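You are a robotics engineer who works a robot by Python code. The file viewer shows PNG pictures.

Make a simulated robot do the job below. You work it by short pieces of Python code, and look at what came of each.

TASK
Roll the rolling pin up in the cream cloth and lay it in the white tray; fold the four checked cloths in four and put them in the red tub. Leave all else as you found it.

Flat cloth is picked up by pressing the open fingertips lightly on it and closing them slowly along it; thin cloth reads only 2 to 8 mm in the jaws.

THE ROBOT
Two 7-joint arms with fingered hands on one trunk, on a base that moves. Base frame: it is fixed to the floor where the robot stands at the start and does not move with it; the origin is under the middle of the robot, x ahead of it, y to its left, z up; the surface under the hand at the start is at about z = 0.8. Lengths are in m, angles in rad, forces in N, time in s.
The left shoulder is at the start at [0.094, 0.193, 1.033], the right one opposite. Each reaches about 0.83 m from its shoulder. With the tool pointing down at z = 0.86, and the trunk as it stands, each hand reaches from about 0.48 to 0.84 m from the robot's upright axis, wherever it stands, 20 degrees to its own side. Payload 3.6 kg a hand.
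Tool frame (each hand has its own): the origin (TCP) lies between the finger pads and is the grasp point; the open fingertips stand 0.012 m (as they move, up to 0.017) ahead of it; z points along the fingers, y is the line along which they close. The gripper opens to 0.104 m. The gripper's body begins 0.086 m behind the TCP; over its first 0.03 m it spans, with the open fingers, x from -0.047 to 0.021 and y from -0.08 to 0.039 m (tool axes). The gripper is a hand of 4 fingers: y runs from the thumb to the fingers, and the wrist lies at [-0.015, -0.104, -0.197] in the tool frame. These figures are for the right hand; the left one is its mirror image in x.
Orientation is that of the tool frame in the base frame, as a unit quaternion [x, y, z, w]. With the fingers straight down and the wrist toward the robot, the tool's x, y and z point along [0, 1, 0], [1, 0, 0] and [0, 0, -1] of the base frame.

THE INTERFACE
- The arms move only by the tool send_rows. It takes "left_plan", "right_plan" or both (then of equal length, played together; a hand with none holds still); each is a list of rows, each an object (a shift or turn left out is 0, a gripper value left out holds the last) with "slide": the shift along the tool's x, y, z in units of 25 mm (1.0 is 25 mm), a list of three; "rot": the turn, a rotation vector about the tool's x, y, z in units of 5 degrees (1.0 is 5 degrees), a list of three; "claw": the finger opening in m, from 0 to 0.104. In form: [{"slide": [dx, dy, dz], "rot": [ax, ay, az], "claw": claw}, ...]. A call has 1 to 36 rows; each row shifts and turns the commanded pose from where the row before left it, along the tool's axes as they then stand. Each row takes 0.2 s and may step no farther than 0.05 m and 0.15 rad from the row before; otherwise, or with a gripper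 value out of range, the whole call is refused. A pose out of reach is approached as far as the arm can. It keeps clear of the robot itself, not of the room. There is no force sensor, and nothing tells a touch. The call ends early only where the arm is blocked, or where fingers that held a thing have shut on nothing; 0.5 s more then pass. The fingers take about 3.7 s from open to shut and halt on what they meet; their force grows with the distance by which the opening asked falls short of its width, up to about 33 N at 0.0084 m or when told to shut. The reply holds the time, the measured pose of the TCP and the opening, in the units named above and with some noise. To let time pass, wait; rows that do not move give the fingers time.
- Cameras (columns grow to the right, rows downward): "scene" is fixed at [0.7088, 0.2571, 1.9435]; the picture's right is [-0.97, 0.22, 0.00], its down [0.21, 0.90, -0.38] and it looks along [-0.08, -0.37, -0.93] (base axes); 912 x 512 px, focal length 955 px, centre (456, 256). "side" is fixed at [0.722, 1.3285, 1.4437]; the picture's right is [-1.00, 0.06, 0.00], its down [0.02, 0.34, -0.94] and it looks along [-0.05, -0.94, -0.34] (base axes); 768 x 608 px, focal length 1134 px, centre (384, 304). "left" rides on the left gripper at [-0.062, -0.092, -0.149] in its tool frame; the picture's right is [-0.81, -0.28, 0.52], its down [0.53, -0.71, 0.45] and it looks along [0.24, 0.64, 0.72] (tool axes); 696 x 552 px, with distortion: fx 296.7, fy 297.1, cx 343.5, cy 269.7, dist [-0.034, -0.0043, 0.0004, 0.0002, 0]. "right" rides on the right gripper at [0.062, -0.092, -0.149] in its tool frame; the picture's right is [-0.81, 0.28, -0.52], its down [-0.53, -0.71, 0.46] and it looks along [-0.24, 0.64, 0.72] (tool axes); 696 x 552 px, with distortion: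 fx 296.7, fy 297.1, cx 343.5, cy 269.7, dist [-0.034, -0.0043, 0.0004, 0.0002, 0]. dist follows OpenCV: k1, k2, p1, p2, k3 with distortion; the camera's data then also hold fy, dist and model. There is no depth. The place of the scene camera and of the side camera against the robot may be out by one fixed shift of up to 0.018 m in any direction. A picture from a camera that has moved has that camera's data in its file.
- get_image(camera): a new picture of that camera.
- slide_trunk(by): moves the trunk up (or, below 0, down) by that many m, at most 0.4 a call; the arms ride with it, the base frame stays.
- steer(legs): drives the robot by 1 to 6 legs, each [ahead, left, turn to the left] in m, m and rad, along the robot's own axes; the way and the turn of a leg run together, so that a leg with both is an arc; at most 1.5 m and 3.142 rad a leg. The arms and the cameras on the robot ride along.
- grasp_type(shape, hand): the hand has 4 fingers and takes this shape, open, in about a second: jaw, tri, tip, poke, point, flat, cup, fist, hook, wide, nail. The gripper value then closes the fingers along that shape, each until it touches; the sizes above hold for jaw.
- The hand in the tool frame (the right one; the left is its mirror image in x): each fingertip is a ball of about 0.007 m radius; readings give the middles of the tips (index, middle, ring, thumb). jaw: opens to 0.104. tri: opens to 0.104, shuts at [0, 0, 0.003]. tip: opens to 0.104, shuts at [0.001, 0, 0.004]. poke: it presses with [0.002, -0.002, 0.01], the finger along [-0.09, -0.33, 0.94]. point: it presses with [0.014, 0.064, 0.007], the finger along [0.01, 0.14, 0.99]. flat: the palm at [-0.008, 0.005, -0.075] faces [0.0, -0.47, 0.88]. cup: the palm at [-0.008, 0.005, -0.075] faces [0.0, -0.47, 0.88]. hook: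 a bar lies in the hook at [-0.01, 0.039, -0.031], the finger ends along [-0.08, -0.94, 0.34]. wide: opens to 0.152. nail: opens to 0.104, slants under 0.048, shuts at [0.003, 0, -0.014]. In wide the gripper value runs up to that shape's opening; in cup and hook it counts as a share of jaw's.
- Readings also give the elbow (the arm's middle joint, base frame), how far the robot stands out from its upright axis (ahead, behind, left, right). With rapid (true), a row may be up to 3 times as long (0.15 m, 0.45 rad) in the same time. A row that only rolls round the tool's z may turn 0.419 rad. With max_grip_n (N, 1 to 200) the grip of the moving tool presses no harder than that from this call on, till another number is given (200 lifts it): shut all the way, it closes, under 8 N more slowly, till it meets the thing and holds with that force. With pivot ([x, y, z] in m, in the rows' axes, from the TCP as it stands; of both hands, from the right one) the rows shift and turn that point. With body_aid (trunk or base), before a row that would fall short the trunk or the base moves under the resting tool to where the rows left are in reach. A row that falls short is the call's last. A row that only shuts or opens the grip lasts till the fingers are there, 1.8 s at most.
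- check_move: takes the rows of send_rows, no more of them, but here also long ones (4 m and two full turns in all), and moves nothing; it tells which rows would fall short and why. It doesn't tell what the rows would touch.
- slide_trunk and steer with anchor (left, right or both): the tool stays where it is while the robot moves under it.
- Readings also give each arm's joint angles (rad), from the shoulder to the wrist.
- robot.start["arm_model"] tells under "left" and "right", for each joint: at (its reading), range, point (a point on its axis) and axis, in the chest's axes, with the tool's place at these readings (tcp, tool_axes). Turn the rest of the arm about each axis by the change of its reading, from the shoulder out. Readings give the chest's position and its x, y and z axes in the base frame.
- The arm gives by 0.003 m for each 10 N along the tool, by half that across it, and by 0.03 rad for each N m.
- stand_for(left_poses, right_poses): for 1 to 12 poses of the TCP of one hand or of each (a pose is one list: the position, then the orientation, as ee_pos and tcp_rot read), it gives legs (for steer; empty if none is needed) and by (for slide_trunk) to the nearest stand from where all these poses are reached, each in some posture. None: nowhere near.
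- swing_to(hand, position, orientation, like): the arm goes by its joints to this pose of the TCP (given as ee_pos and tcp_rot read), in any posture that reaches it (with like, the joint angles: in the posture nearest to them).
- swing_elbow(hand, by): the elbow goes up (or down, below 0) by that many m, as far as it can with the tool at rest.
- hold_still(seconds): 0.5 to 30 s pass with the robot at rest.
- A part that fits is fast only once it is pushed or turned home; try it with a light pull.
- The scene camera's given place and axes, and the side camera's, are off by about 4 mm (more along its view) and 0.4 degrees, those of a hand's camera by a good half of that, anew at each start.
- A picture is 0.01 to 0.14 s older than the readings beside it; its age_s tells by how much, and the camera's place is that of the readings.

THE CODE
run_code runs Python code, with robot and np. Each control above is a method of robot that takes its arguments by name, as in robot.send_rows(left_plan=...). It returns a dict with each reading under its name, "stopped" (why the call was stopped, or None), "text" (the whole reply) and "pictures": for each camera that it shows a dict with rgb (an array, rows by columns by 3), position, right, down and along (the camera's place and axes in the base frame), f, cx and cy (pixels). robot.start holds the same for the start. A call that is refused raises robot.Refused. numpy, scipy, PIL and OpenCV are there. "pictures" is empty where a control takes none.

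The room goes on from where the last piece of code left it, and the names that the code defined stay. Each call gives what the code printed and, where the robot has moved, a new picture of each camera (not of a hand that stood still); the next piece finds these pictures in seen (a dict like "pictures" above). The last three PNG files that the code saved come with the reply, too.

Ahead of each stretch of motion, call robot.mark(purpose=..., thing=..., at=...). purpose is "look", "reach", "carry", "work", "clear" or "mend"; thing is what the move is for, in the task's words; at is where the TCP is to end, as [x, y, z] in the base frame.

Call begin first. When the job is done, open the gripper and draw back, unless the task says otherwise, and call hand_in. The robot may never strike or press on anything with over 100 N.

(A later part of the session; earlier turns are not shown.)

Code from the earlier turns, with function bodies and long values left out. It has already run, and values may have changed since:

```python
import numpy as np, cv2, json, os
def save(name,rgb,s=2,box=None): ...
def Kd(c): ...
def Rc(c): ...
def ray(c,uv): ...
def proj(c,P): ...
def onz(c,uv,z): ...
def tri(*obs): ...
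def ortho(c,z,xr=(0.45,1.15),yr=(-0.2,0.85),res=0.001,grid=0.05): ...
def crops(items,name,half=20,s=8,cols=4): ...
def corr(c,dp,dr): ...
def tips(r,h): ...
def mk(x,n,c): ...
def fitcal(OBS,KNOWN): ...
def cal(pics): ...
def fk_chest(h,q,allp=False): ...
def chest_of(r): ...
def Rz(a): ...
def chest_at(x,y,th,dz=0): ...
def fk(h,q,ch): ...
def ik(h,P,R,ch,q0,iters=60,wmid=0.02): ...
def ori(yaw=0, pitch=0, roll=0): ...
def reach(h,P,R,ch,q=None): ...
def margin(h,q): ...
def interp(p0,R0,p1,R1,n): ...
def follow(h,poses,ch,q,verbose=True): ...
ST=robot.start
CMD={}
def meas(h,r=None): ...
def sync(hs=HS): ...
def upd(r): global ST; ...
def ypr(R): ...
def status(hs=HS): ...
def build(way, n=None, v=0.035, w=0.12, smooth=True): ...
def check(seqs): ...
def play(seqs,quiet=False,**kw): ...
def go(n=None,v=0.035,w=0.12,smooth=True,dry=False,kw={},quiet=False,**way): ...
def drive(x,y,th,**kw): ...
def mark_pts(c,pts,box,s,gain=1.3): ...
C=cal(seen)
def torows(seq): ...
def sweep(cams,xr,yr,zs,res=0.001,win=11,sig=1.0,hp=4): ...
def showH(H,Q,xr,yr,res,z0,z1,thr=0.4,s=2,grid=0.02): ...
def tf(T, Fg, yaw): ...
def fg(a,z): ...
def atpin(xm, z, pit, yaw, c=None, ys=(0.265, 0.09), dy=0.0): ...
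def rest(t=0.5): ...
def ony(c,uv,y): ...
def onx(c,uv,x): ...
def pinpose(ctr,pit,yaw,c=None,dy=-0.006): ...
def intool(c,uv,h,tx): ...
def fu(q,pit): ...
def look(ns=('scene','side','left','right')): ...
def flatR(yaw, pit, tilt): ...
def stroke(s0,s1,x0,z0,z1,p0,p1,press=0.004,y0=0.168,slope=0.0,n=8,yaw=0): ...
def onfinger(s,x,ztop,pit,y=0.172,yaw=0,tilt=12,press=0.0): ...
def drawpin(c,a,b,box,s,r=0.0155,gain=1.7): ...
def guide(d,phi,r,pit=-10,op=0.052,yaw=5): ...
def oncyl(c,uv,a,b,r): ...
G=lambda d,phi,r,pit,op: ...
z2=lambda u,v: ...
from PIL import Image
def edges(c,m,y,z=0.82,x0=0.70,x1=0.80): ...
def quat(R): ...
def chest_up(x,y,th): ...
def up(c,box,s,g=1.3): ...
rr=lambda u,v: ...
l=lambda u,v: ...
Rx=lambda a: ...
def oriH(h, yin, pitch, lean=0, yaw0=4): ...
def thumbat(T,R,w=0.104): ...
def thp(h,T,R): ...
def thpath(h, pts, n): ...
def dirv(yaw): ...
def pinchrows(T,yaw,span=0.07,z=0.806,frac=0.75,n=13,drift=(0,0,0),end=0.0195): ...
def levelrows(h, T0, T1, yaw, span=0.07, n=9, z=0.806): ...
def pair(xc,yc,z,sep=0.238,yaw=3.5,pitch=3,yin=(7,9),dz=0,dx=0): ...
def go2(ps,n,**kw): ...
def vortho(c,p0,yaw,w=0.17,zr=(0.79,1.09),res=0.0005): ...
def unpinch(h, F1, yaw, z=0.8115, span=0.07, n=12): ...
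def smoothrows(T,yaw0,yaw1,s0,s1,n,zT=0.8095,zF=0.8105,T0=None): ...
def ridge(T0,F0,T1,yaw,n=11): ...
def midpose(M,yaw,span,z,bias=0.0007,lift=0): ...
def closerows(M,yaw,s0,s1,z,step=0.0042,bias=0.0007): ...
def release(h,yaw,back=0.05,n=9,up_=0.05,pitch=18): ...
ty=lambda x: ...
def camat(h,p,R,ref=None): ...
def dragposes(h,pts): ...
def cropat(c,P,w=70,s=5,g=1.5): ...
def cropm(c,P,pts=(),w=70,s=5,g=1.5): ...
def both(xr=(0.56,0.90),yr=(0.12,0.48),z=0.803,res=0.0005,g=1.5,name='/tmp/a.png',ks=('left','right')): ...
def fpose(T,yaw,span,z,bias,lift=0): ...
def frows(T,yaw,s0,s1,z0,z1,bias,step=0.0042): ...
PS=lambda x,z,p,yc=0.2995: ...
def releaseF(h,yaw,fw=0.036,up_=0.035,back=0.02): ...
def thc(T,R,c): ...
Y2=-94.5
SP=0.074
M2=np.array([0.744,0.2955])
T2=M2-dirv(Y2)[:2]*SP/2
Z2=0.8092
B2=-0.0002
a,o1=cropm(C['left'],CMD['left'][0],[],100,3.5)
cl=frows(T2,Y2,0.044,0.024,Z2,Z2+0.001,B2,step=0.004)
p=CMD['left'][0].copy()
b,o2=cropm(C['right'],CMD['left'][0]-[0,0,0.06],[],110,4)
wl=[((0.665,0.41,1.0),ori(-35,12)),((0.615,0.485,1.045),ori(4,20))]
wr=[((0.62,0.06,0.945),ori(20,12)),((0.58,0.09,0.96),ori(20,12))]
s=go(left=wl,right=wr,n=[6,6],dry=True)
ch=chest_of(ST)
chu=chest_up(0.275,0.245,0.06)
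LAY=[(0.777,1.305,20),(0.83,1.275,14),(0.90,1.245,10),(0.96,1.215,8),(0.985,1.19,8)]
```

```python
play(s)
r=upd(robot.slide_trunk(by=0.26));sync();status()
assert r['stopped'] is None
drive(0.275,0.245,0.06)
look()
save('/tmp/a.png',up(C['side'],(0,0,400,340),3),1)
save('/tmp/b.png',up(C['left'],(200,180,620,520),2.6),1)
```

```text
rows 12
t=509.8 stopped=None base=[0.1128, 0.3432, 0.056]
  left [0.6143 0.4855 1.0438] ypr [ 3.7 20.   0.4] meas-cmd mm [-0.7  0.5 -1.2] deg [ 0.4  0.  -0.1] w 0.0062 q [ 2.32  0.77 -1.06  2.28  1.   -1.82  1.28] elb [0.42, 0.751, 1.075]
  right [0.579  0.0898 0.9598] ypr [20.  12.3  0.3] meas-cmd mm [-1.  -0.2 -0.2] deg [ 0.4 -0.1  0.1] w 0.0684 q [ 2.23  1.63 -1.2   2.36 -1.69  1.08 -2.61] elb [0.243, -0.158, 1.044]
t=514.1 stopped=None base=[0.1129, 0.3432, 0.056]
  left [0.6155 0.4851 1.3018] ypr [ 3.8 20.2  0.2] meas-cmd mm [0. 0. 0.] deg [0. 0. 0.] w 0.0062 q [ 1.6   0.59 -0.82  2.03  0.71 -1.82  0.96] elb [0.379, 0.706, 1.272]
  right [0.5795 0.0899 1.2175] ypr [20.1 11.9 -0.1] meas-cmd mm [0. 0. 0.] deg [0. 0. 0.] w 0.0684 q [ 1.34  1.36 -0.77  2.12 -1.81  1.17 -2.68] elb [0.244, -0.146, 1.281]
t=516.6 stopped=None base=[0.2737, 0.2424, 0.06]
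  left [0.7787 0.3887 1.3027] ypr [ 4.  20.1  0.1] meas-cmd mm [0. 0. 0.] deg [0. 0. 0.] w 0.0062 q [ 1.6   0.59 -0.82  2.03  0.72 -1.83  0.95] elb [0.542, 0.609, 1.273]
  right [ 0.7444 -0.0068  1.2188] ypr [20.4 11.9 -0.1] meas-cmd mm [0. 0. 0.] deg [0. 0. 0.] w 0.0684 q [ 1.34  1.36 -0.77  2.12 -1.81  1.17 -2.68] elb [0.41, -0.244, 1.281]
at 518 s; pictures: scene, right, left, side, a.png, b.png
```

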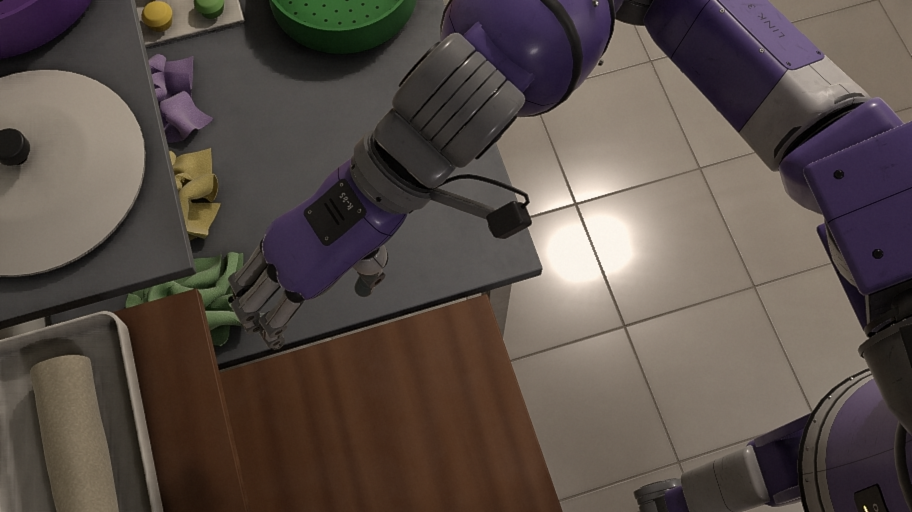

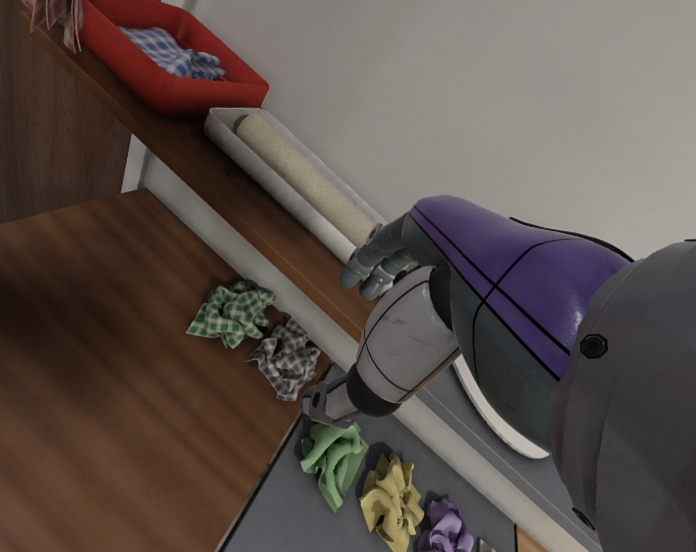

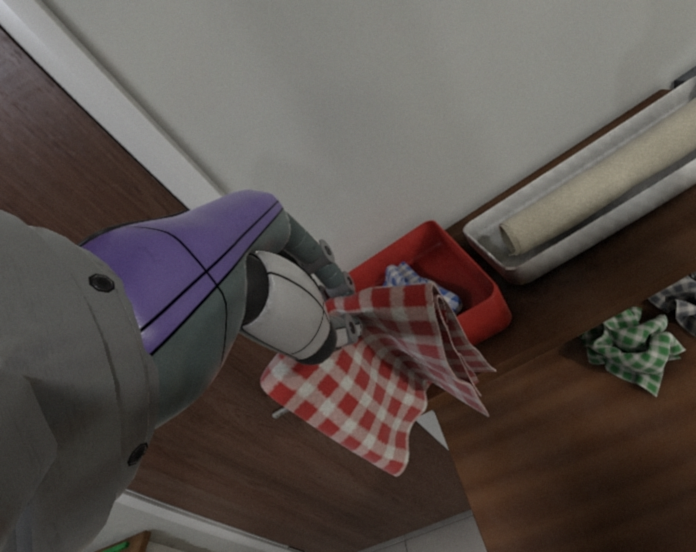

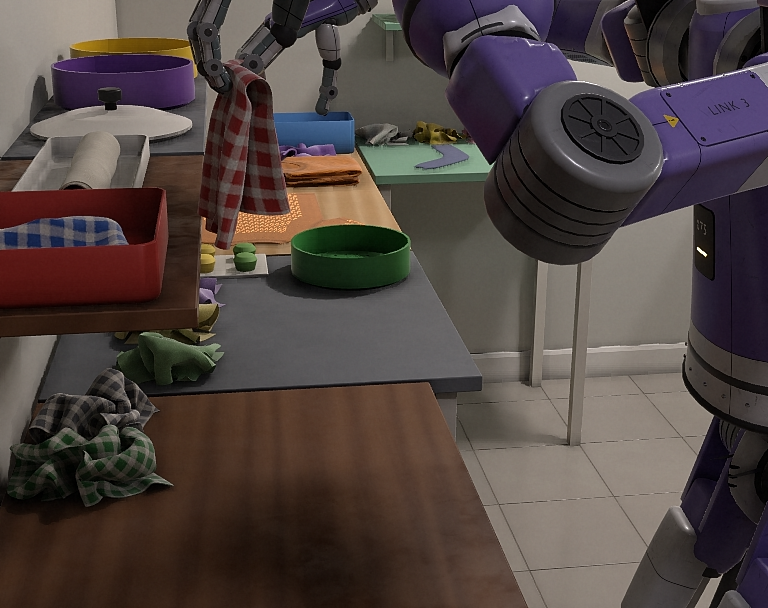

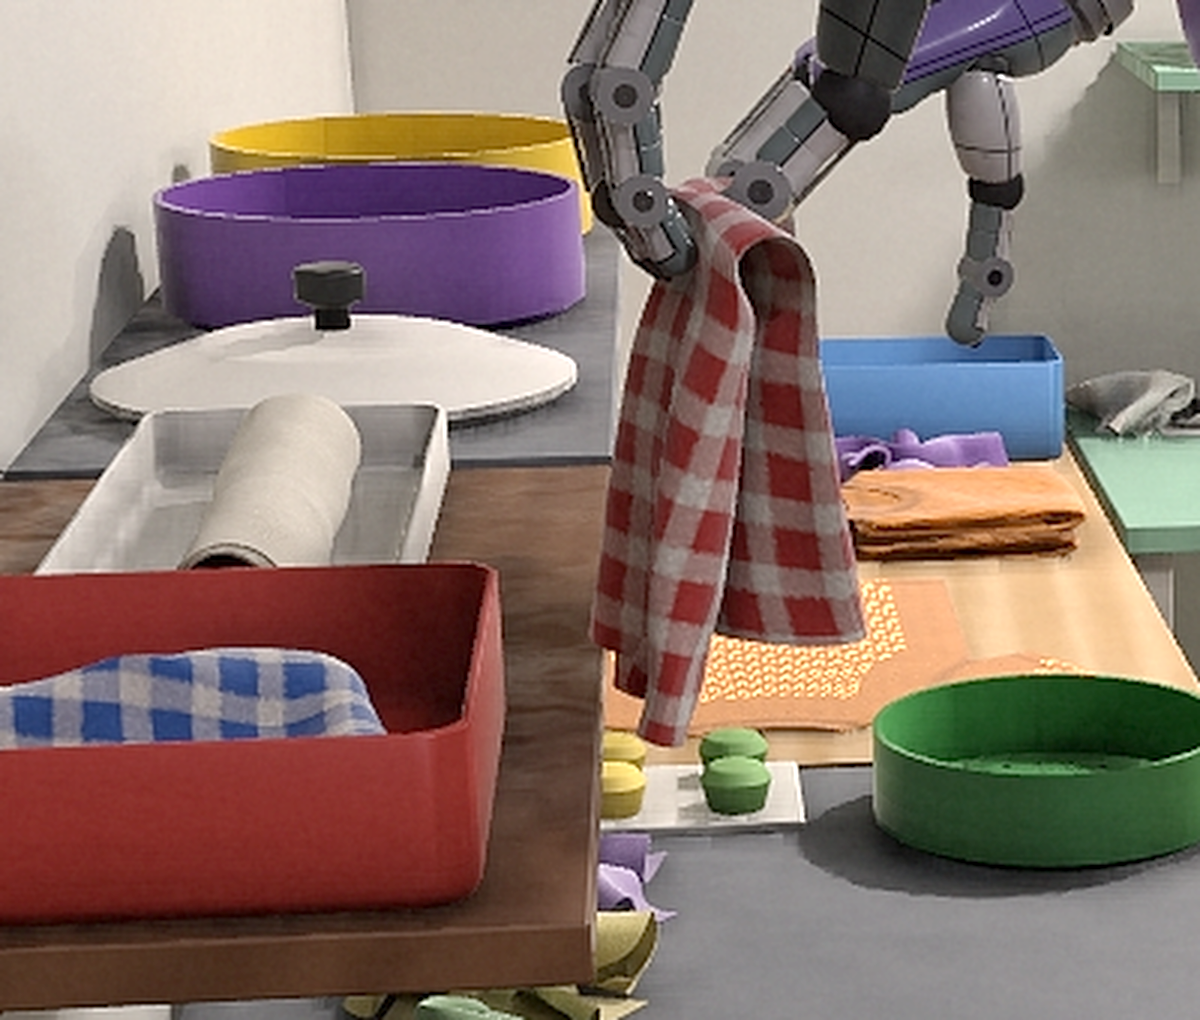

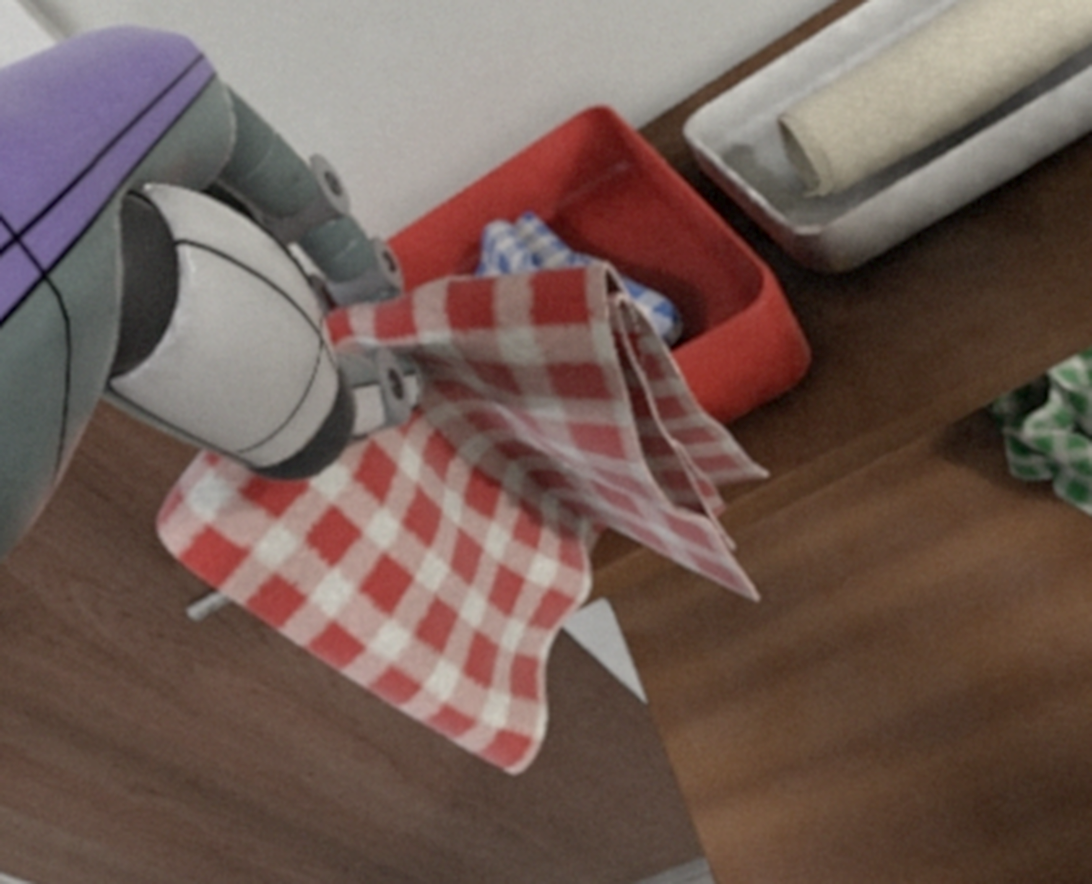

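```python
W=[(0.825,1.279,16),(0.875,1.260,12),(0.925,1.240,10),(0.965,1.224,10)]
s=go(left=[((x,ty(x)+0.006,z),ori(4,p)) for x,z,p in W],n=[4,4,4,4],dry=True)
play(s)
look(('left','side','right'))
save('/tmp/a.png',up(C['side'],(0,60,300,340),3.5),1)
save('/tmp/b.png',up(C['left'],(200,180,660,552),2.4),1)
```

```text
rows 16 every row is in reach
left fingertips at the last pose, as now bent (base frame): [[0.977, 0.396, 1.223], [0.973, 0.414, 1.223], [0.968, 0.431, 1.226], [0.962, 0.401, 1.223]]
rows 16
t=522.0 stopped=None base=[0.274, 0.2422, 0.06]
  left [0.9647 0.4022 1.2247] ypr [ 3.7 10.1  0.1] meas-cmd mm [-0.3  0.1  0.7] deg [ 0.1 -0.1 -0.3] w 0.0062 q [ 1.66  0.27 -0.9   1.    0.66 -1.32  0.53] elb [0.584, 0.516, 1.284]
at 522 s; pictures: scene, left, side, a.png, b.png
```

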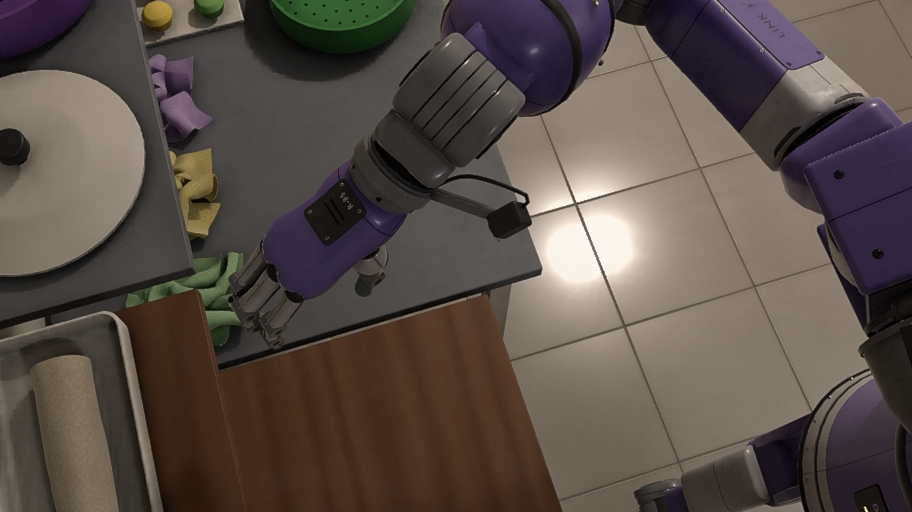

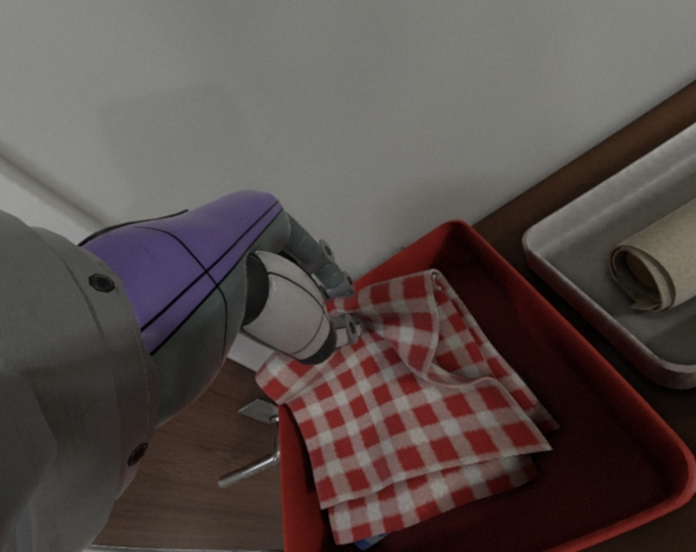

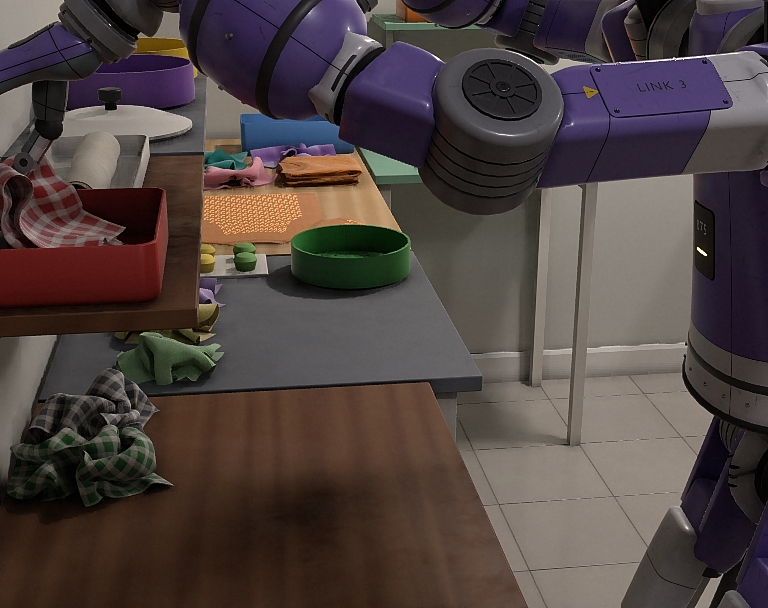

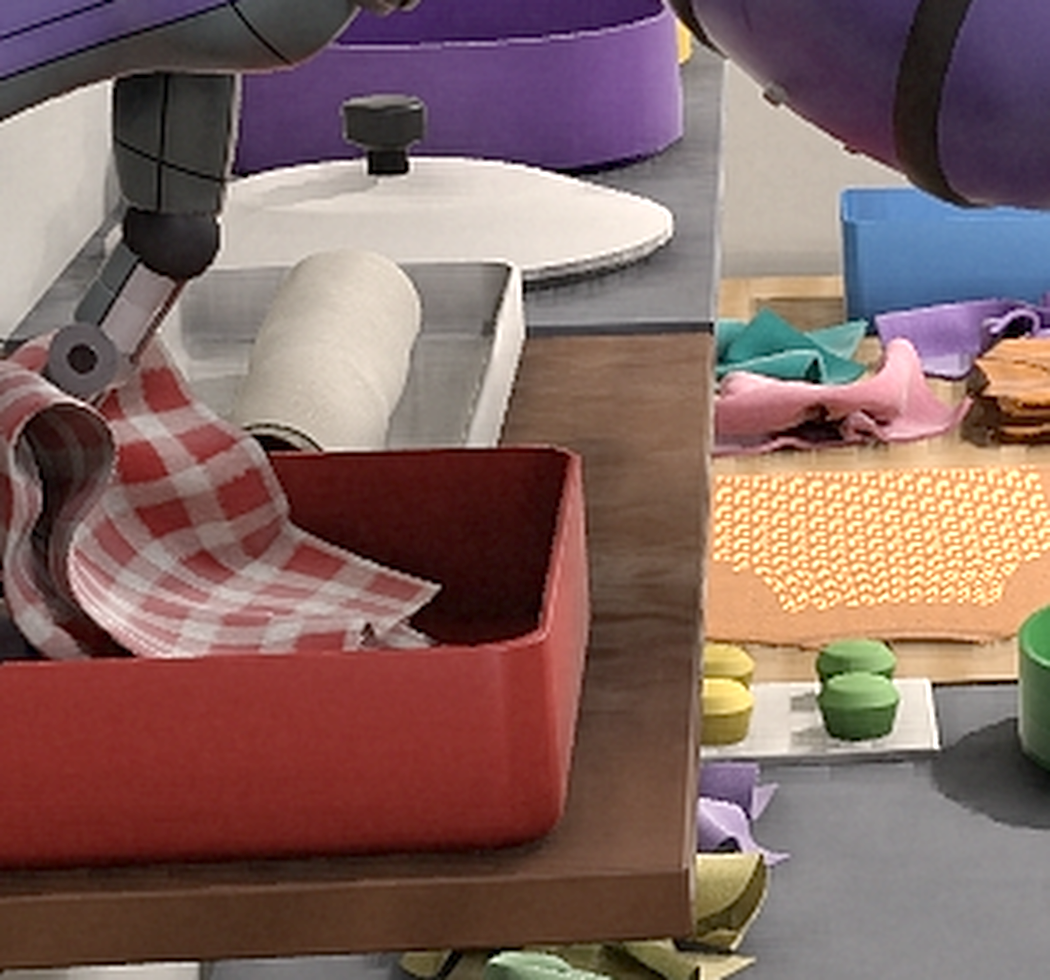

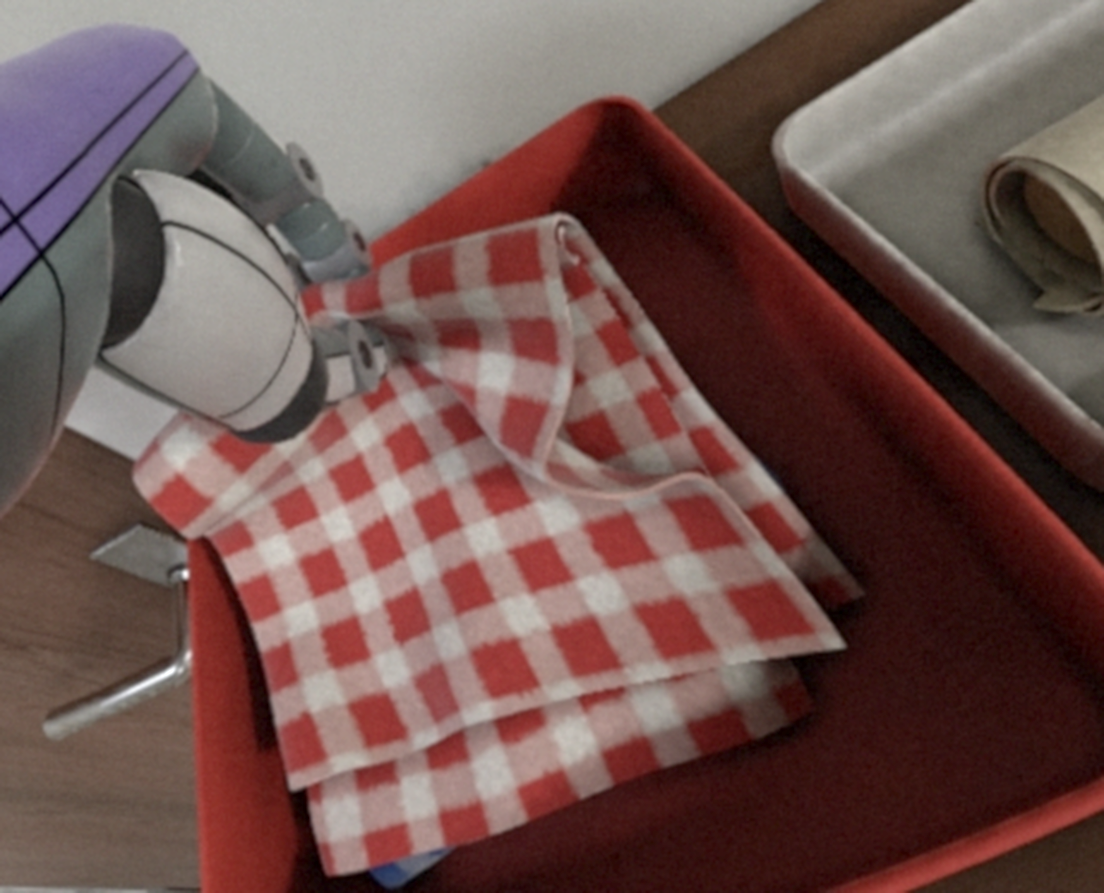

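```python
y_=lambda x:ty(x)+0.006
go(left=[((0.985,y_(0.985),1.208),ori(4,11)),((0.993,y_(0.993),1.196),ori(4,12))],n=[3,3])
robot.mark(purpose='clear',thing='red checked cloth',at=[0.85,0.48,1.275])
go(left=[((0.999,y_(1.0),1.202),ori(4,13),0.028),((0.994,y_(0.99),1.232),ori(4,14),0.034)],n=[6,4],smooth=False)
print(np.round(ST['left_fingertips'],4).tolist())
look(('left','side'))
save('/tmp/a.png',up(C['side'],(0,60,300,340),3.5),1)
save('/tmp/b.png',up(C['left'],(200,180,660,552),2.4),1)
```

```text
rows 6
t=523.9 stopped=None base=[0.2739, 0.2422, 0.06]
  left [0.9929 0.4041 1.1965] ypr [ 3.8 11.7 -0.1] meas-cmd mm [-0.1 -0.1  0.5] deg [-0.1  0.3 -0.3] w 0.0062 q [ 1.65  0.21 -0.9   0.83  0.64 -1.18  0.48] elb [0.589, 0.497, 1.279]
rows 10
t=526.4 stopped=None base=[0.2739, 0.2422, 0.06]
  left [0.993  0.4043 1.2327] ypr [ 3.9 13.8 -0.1] meas-cmd mm [-1.   0.3  0.7] deg [-0.1  0.2 -0.2] w 0.0352 q [ 1.7   0.22 -0.93  0.84  0.66 -1.19  0.49] elb [0.588, 0.5, 1.297]
[[-0.0059, 0.0243, 0.0043], [0.0102, 0.0236, 0.0037], [0.0272, 0.0247, 0.0008], [0.0005, -0.0255, 0.0036]]
at 526 s; pictures: scene, left, side, a.png, b.png
```

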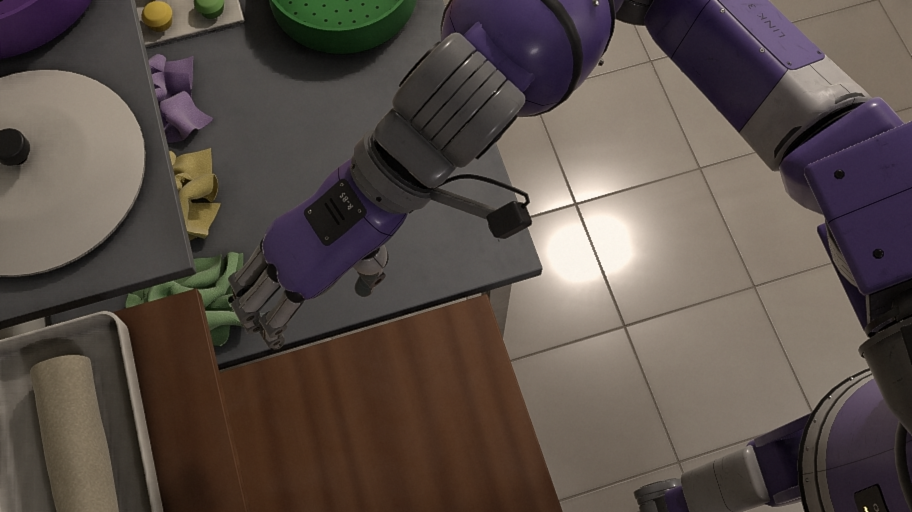

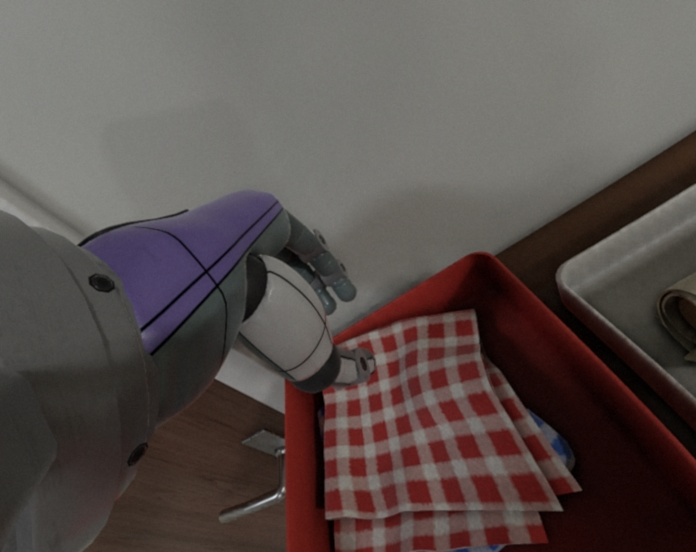

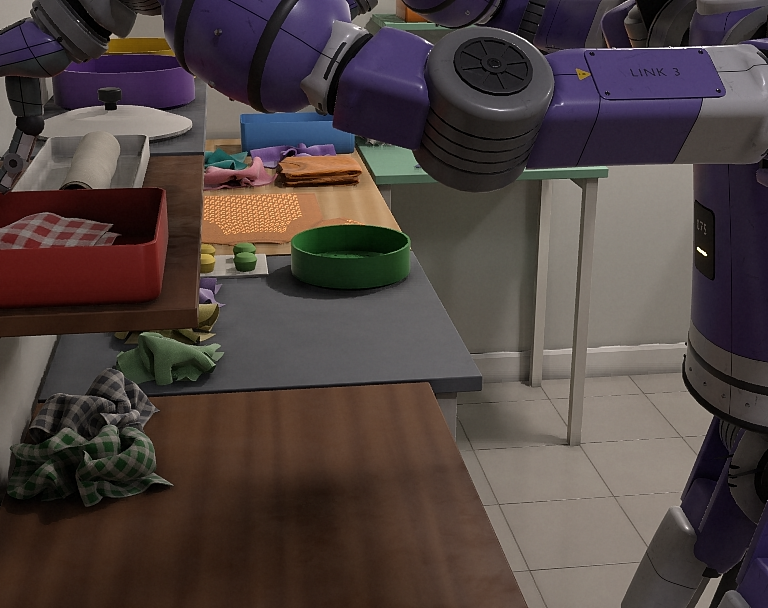

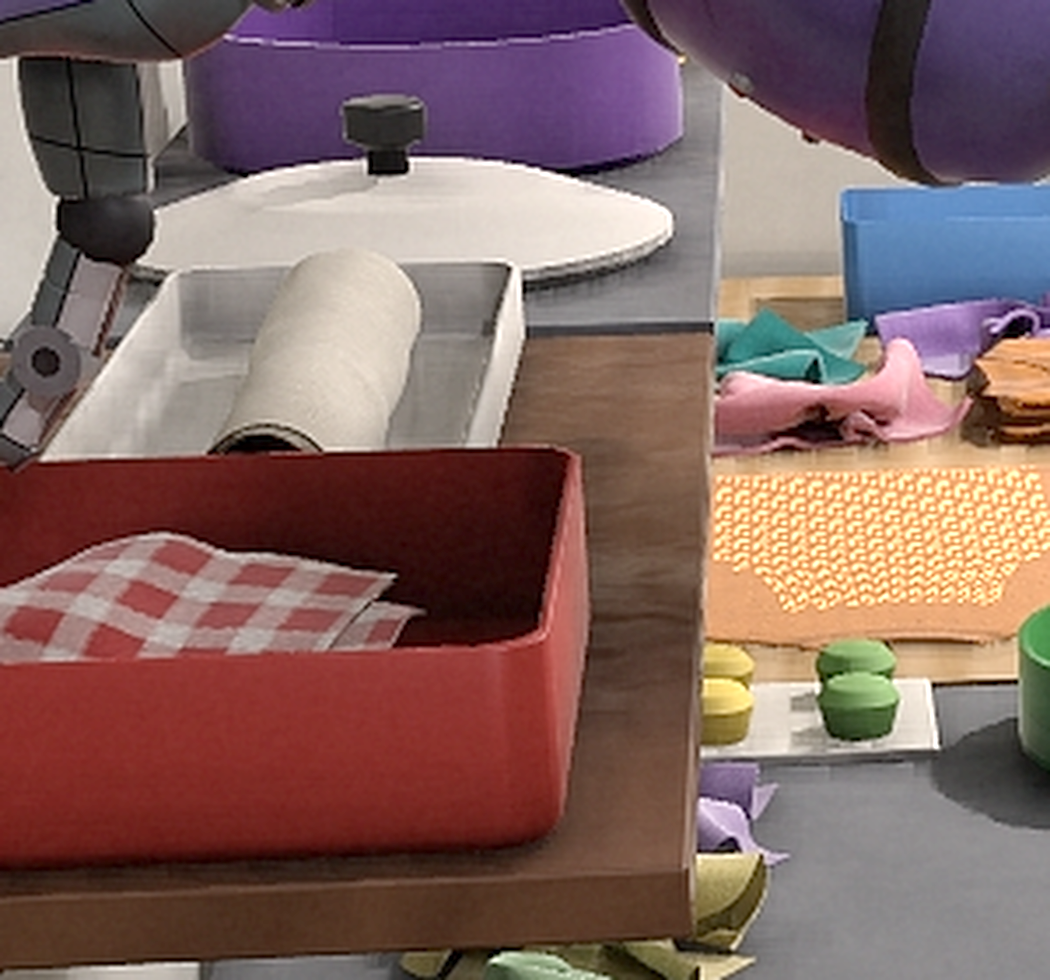

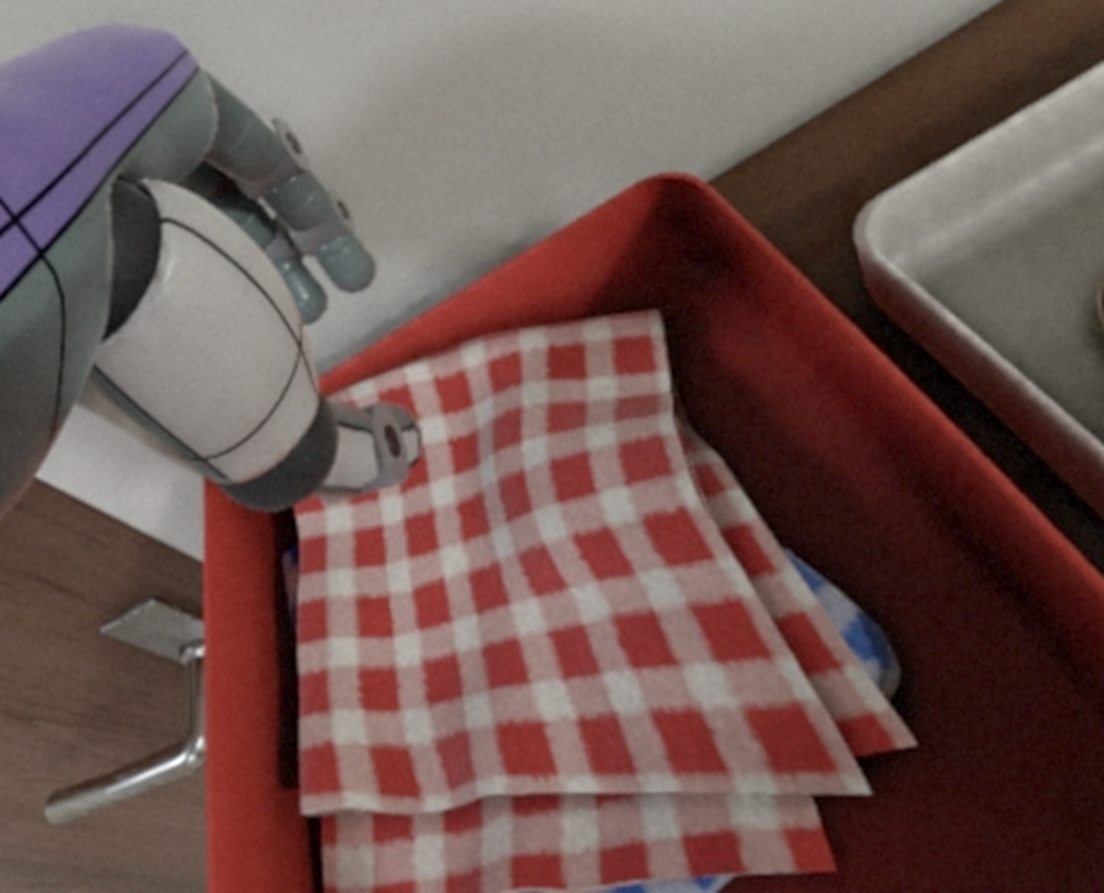

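```python
go(left=[((0.95,0.425,1.262),ori(2,13),0.06),((0.86,0.465,1.262),ori(-4,12),0.104)],n=[4,7],kw=dict(max_grip_n=200))
look()
L=C['left'];Ct1={k:dict(v) for k,v in C.items()}
Image.fromarray(np.clip(ortho(L,1.17,(0.82,1.08),(0.27,0.52),0.0004)*1.5,0,255).astype(np.uint8)).save('/tmp/a.png')
a,o1=cropm(C['right'],[0.95,0.1,0.82],[],60,7);b,o2=cropm(C['side'],[0.95,0.1,0.82],[],100,4.2);print(o1,o2)
Image.fromarray(np.hstack([a,b])).save('/tmp/b.png')
```

```text
rows 11
t=529.1 stopped=None base=[0.2739, 0.2422, 0.06]
  left [0.8592 0.465  1.2627] ypr [-3.9 12.  -0.1] meas-cmd mm [-0.8  0.   0.7] deg [-0.1 -0.   0.1] w 0.0988 q [ 1.56  0.67 -0.79  1.6   0.89 -1.5   0.53] elb [0.527, 0.627, 1.264]
(174, 270) (23, 351)
at 529 s; pictures: scene, left, side, a.png, b.png
```

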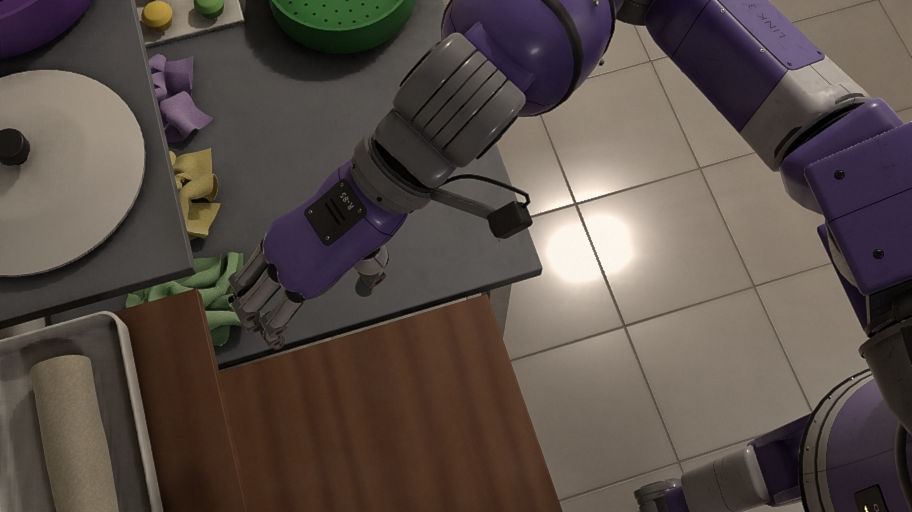

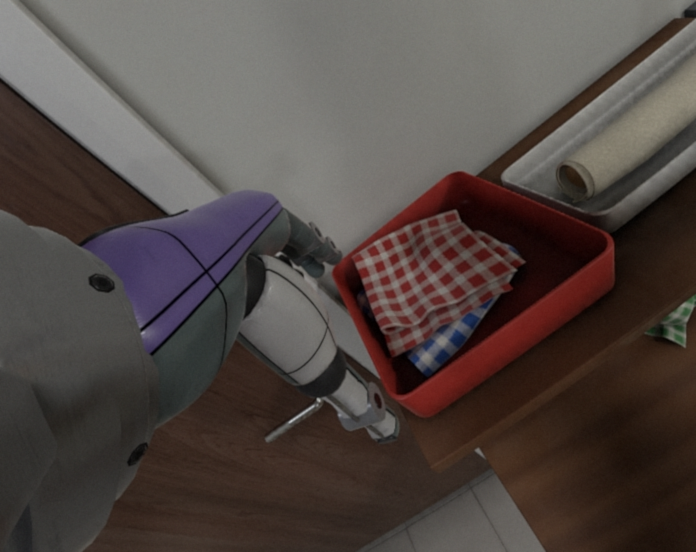

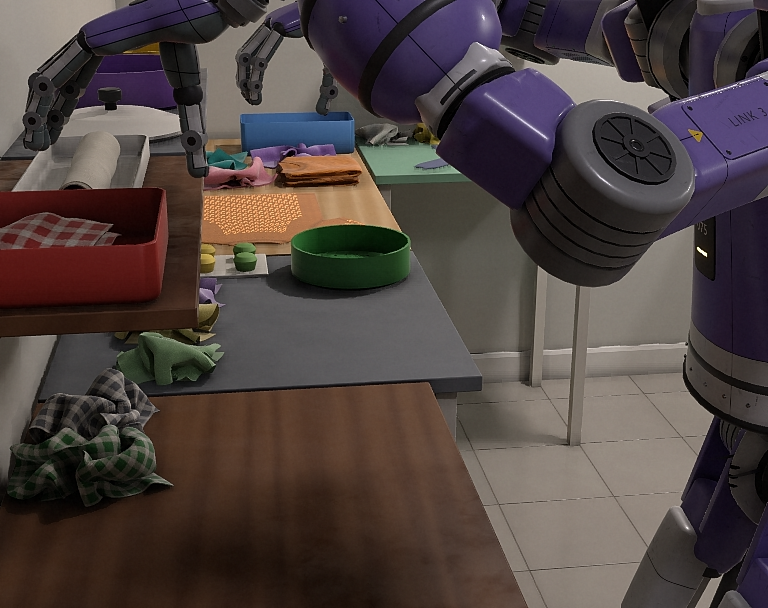

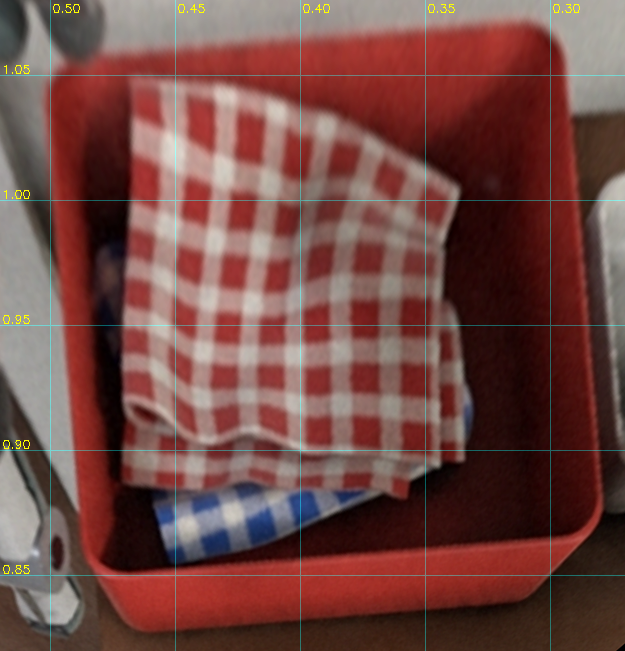

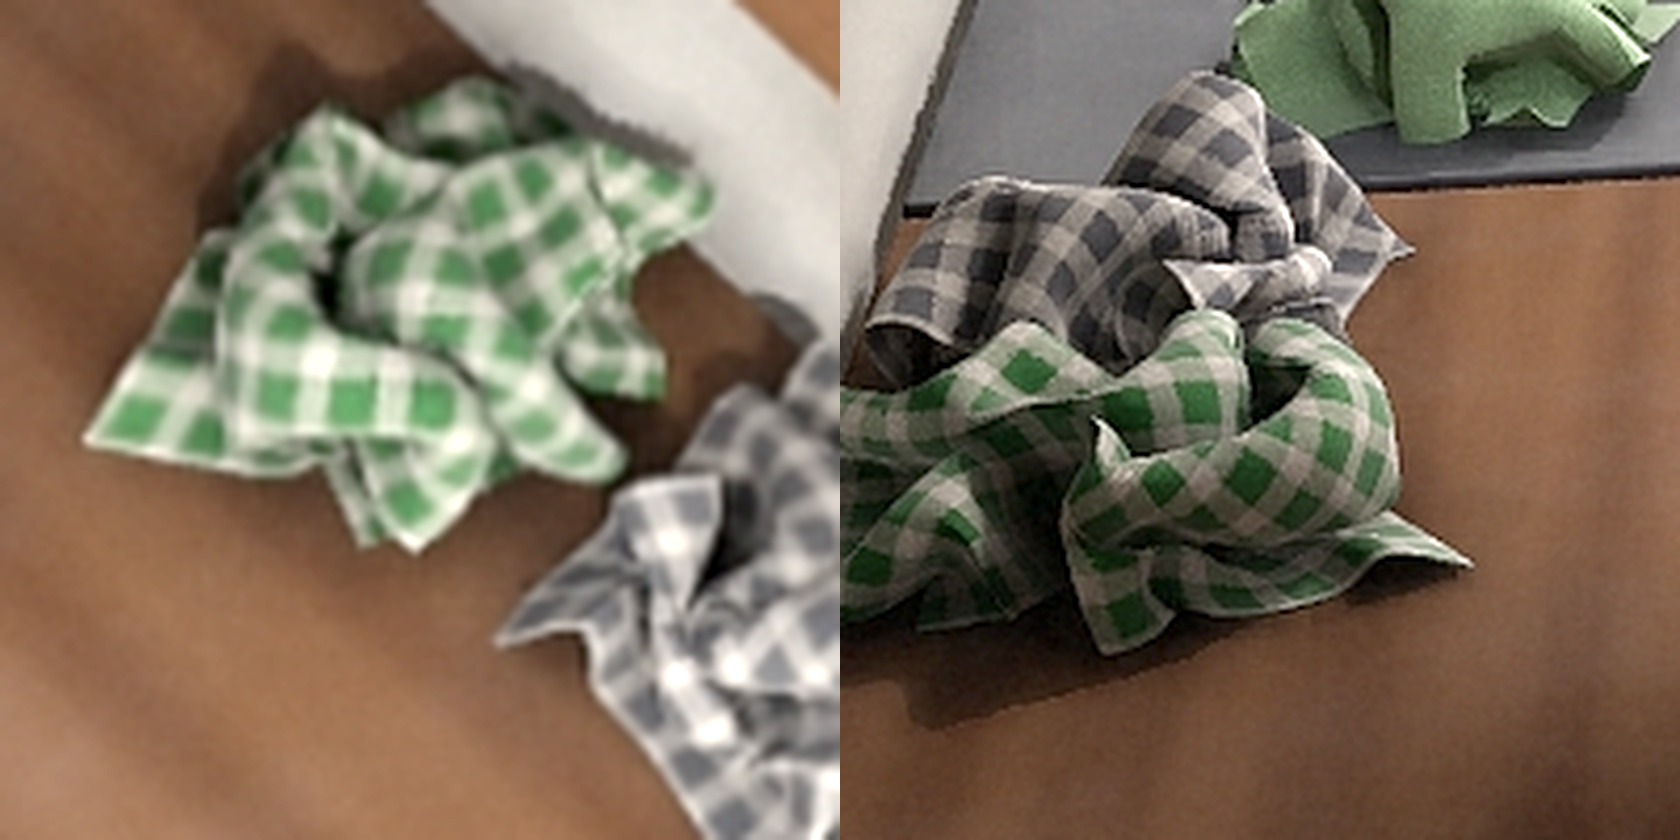

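```python
robot.mark(purpose='reach',thing='green checked cloth',at=[0.945,0.155,0.84])
drive(0.115,0.125,0.06)
r=upd(robot.slide_trunk(by=-0.26));sync();status()
look()
a,o1=cropm(C['left'],[0.93,0.11,0.82],[],70,5);b,o2=cropm(C['right'],[0.93,0.11,0.82],[],70,5);print(o1,o2)
Image.fromarray(np.hstack([a,b])).save('/tmp/b.png')
```

```text
t=531.3 stopped=None base=[0.1149, 0.1237, 0.061]
  left [0.6991 0.3487 1.2622] ypr [-3.7 11.9 -0.1] meas-cmd mm [0. 0. 0.] deg [0. 0. 0.] w 0.0983 q [ 1.56  0.66 -0.79  1.6   0.89 -1.5   0.53] elb [0.366, 0.51, 1.264]
  right [ 0.5846 -0.1232  1.219 ] ypr [20.5 12.  -0.2] meas-cmd mm [0. 0. 0.] deg [0. 0. 0.] w 0.0684 q [ 1.34  1.36 -0.77  2.12 -1.81  1.17 -2.68] elb [0.251, -0.361, 1.281]
t=534.9 stopped=None base=[0.1147, 0.1236, 0.061]
  left [0.698  0.3481 1.003 ] ypr [-3.7 11.8 -0. ] meas-cmd mm [0. 0. 0.] deg [0. 0. 0.] w 0.0983 q [ 1.77  0.6  -0.43  1.93  0.78 -1.83  0.52] elb [0.437, 0.503, 0.946]
  right [ 0.5837 -0.1235  0.9599] ypr [20.4 11.9 -0.1] meas-cmd mm [0. 0. 0.] deg [0. 0. 0.] w 0.0684 q [ 1.23  1.77 -0.29  2.36 -1.64  0.91 -2.59] elb [0.233, -0.369, 1.092]
(440, 113) (223, 104)
at 535 s; pictures: scene, right, left, side, b.png
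```

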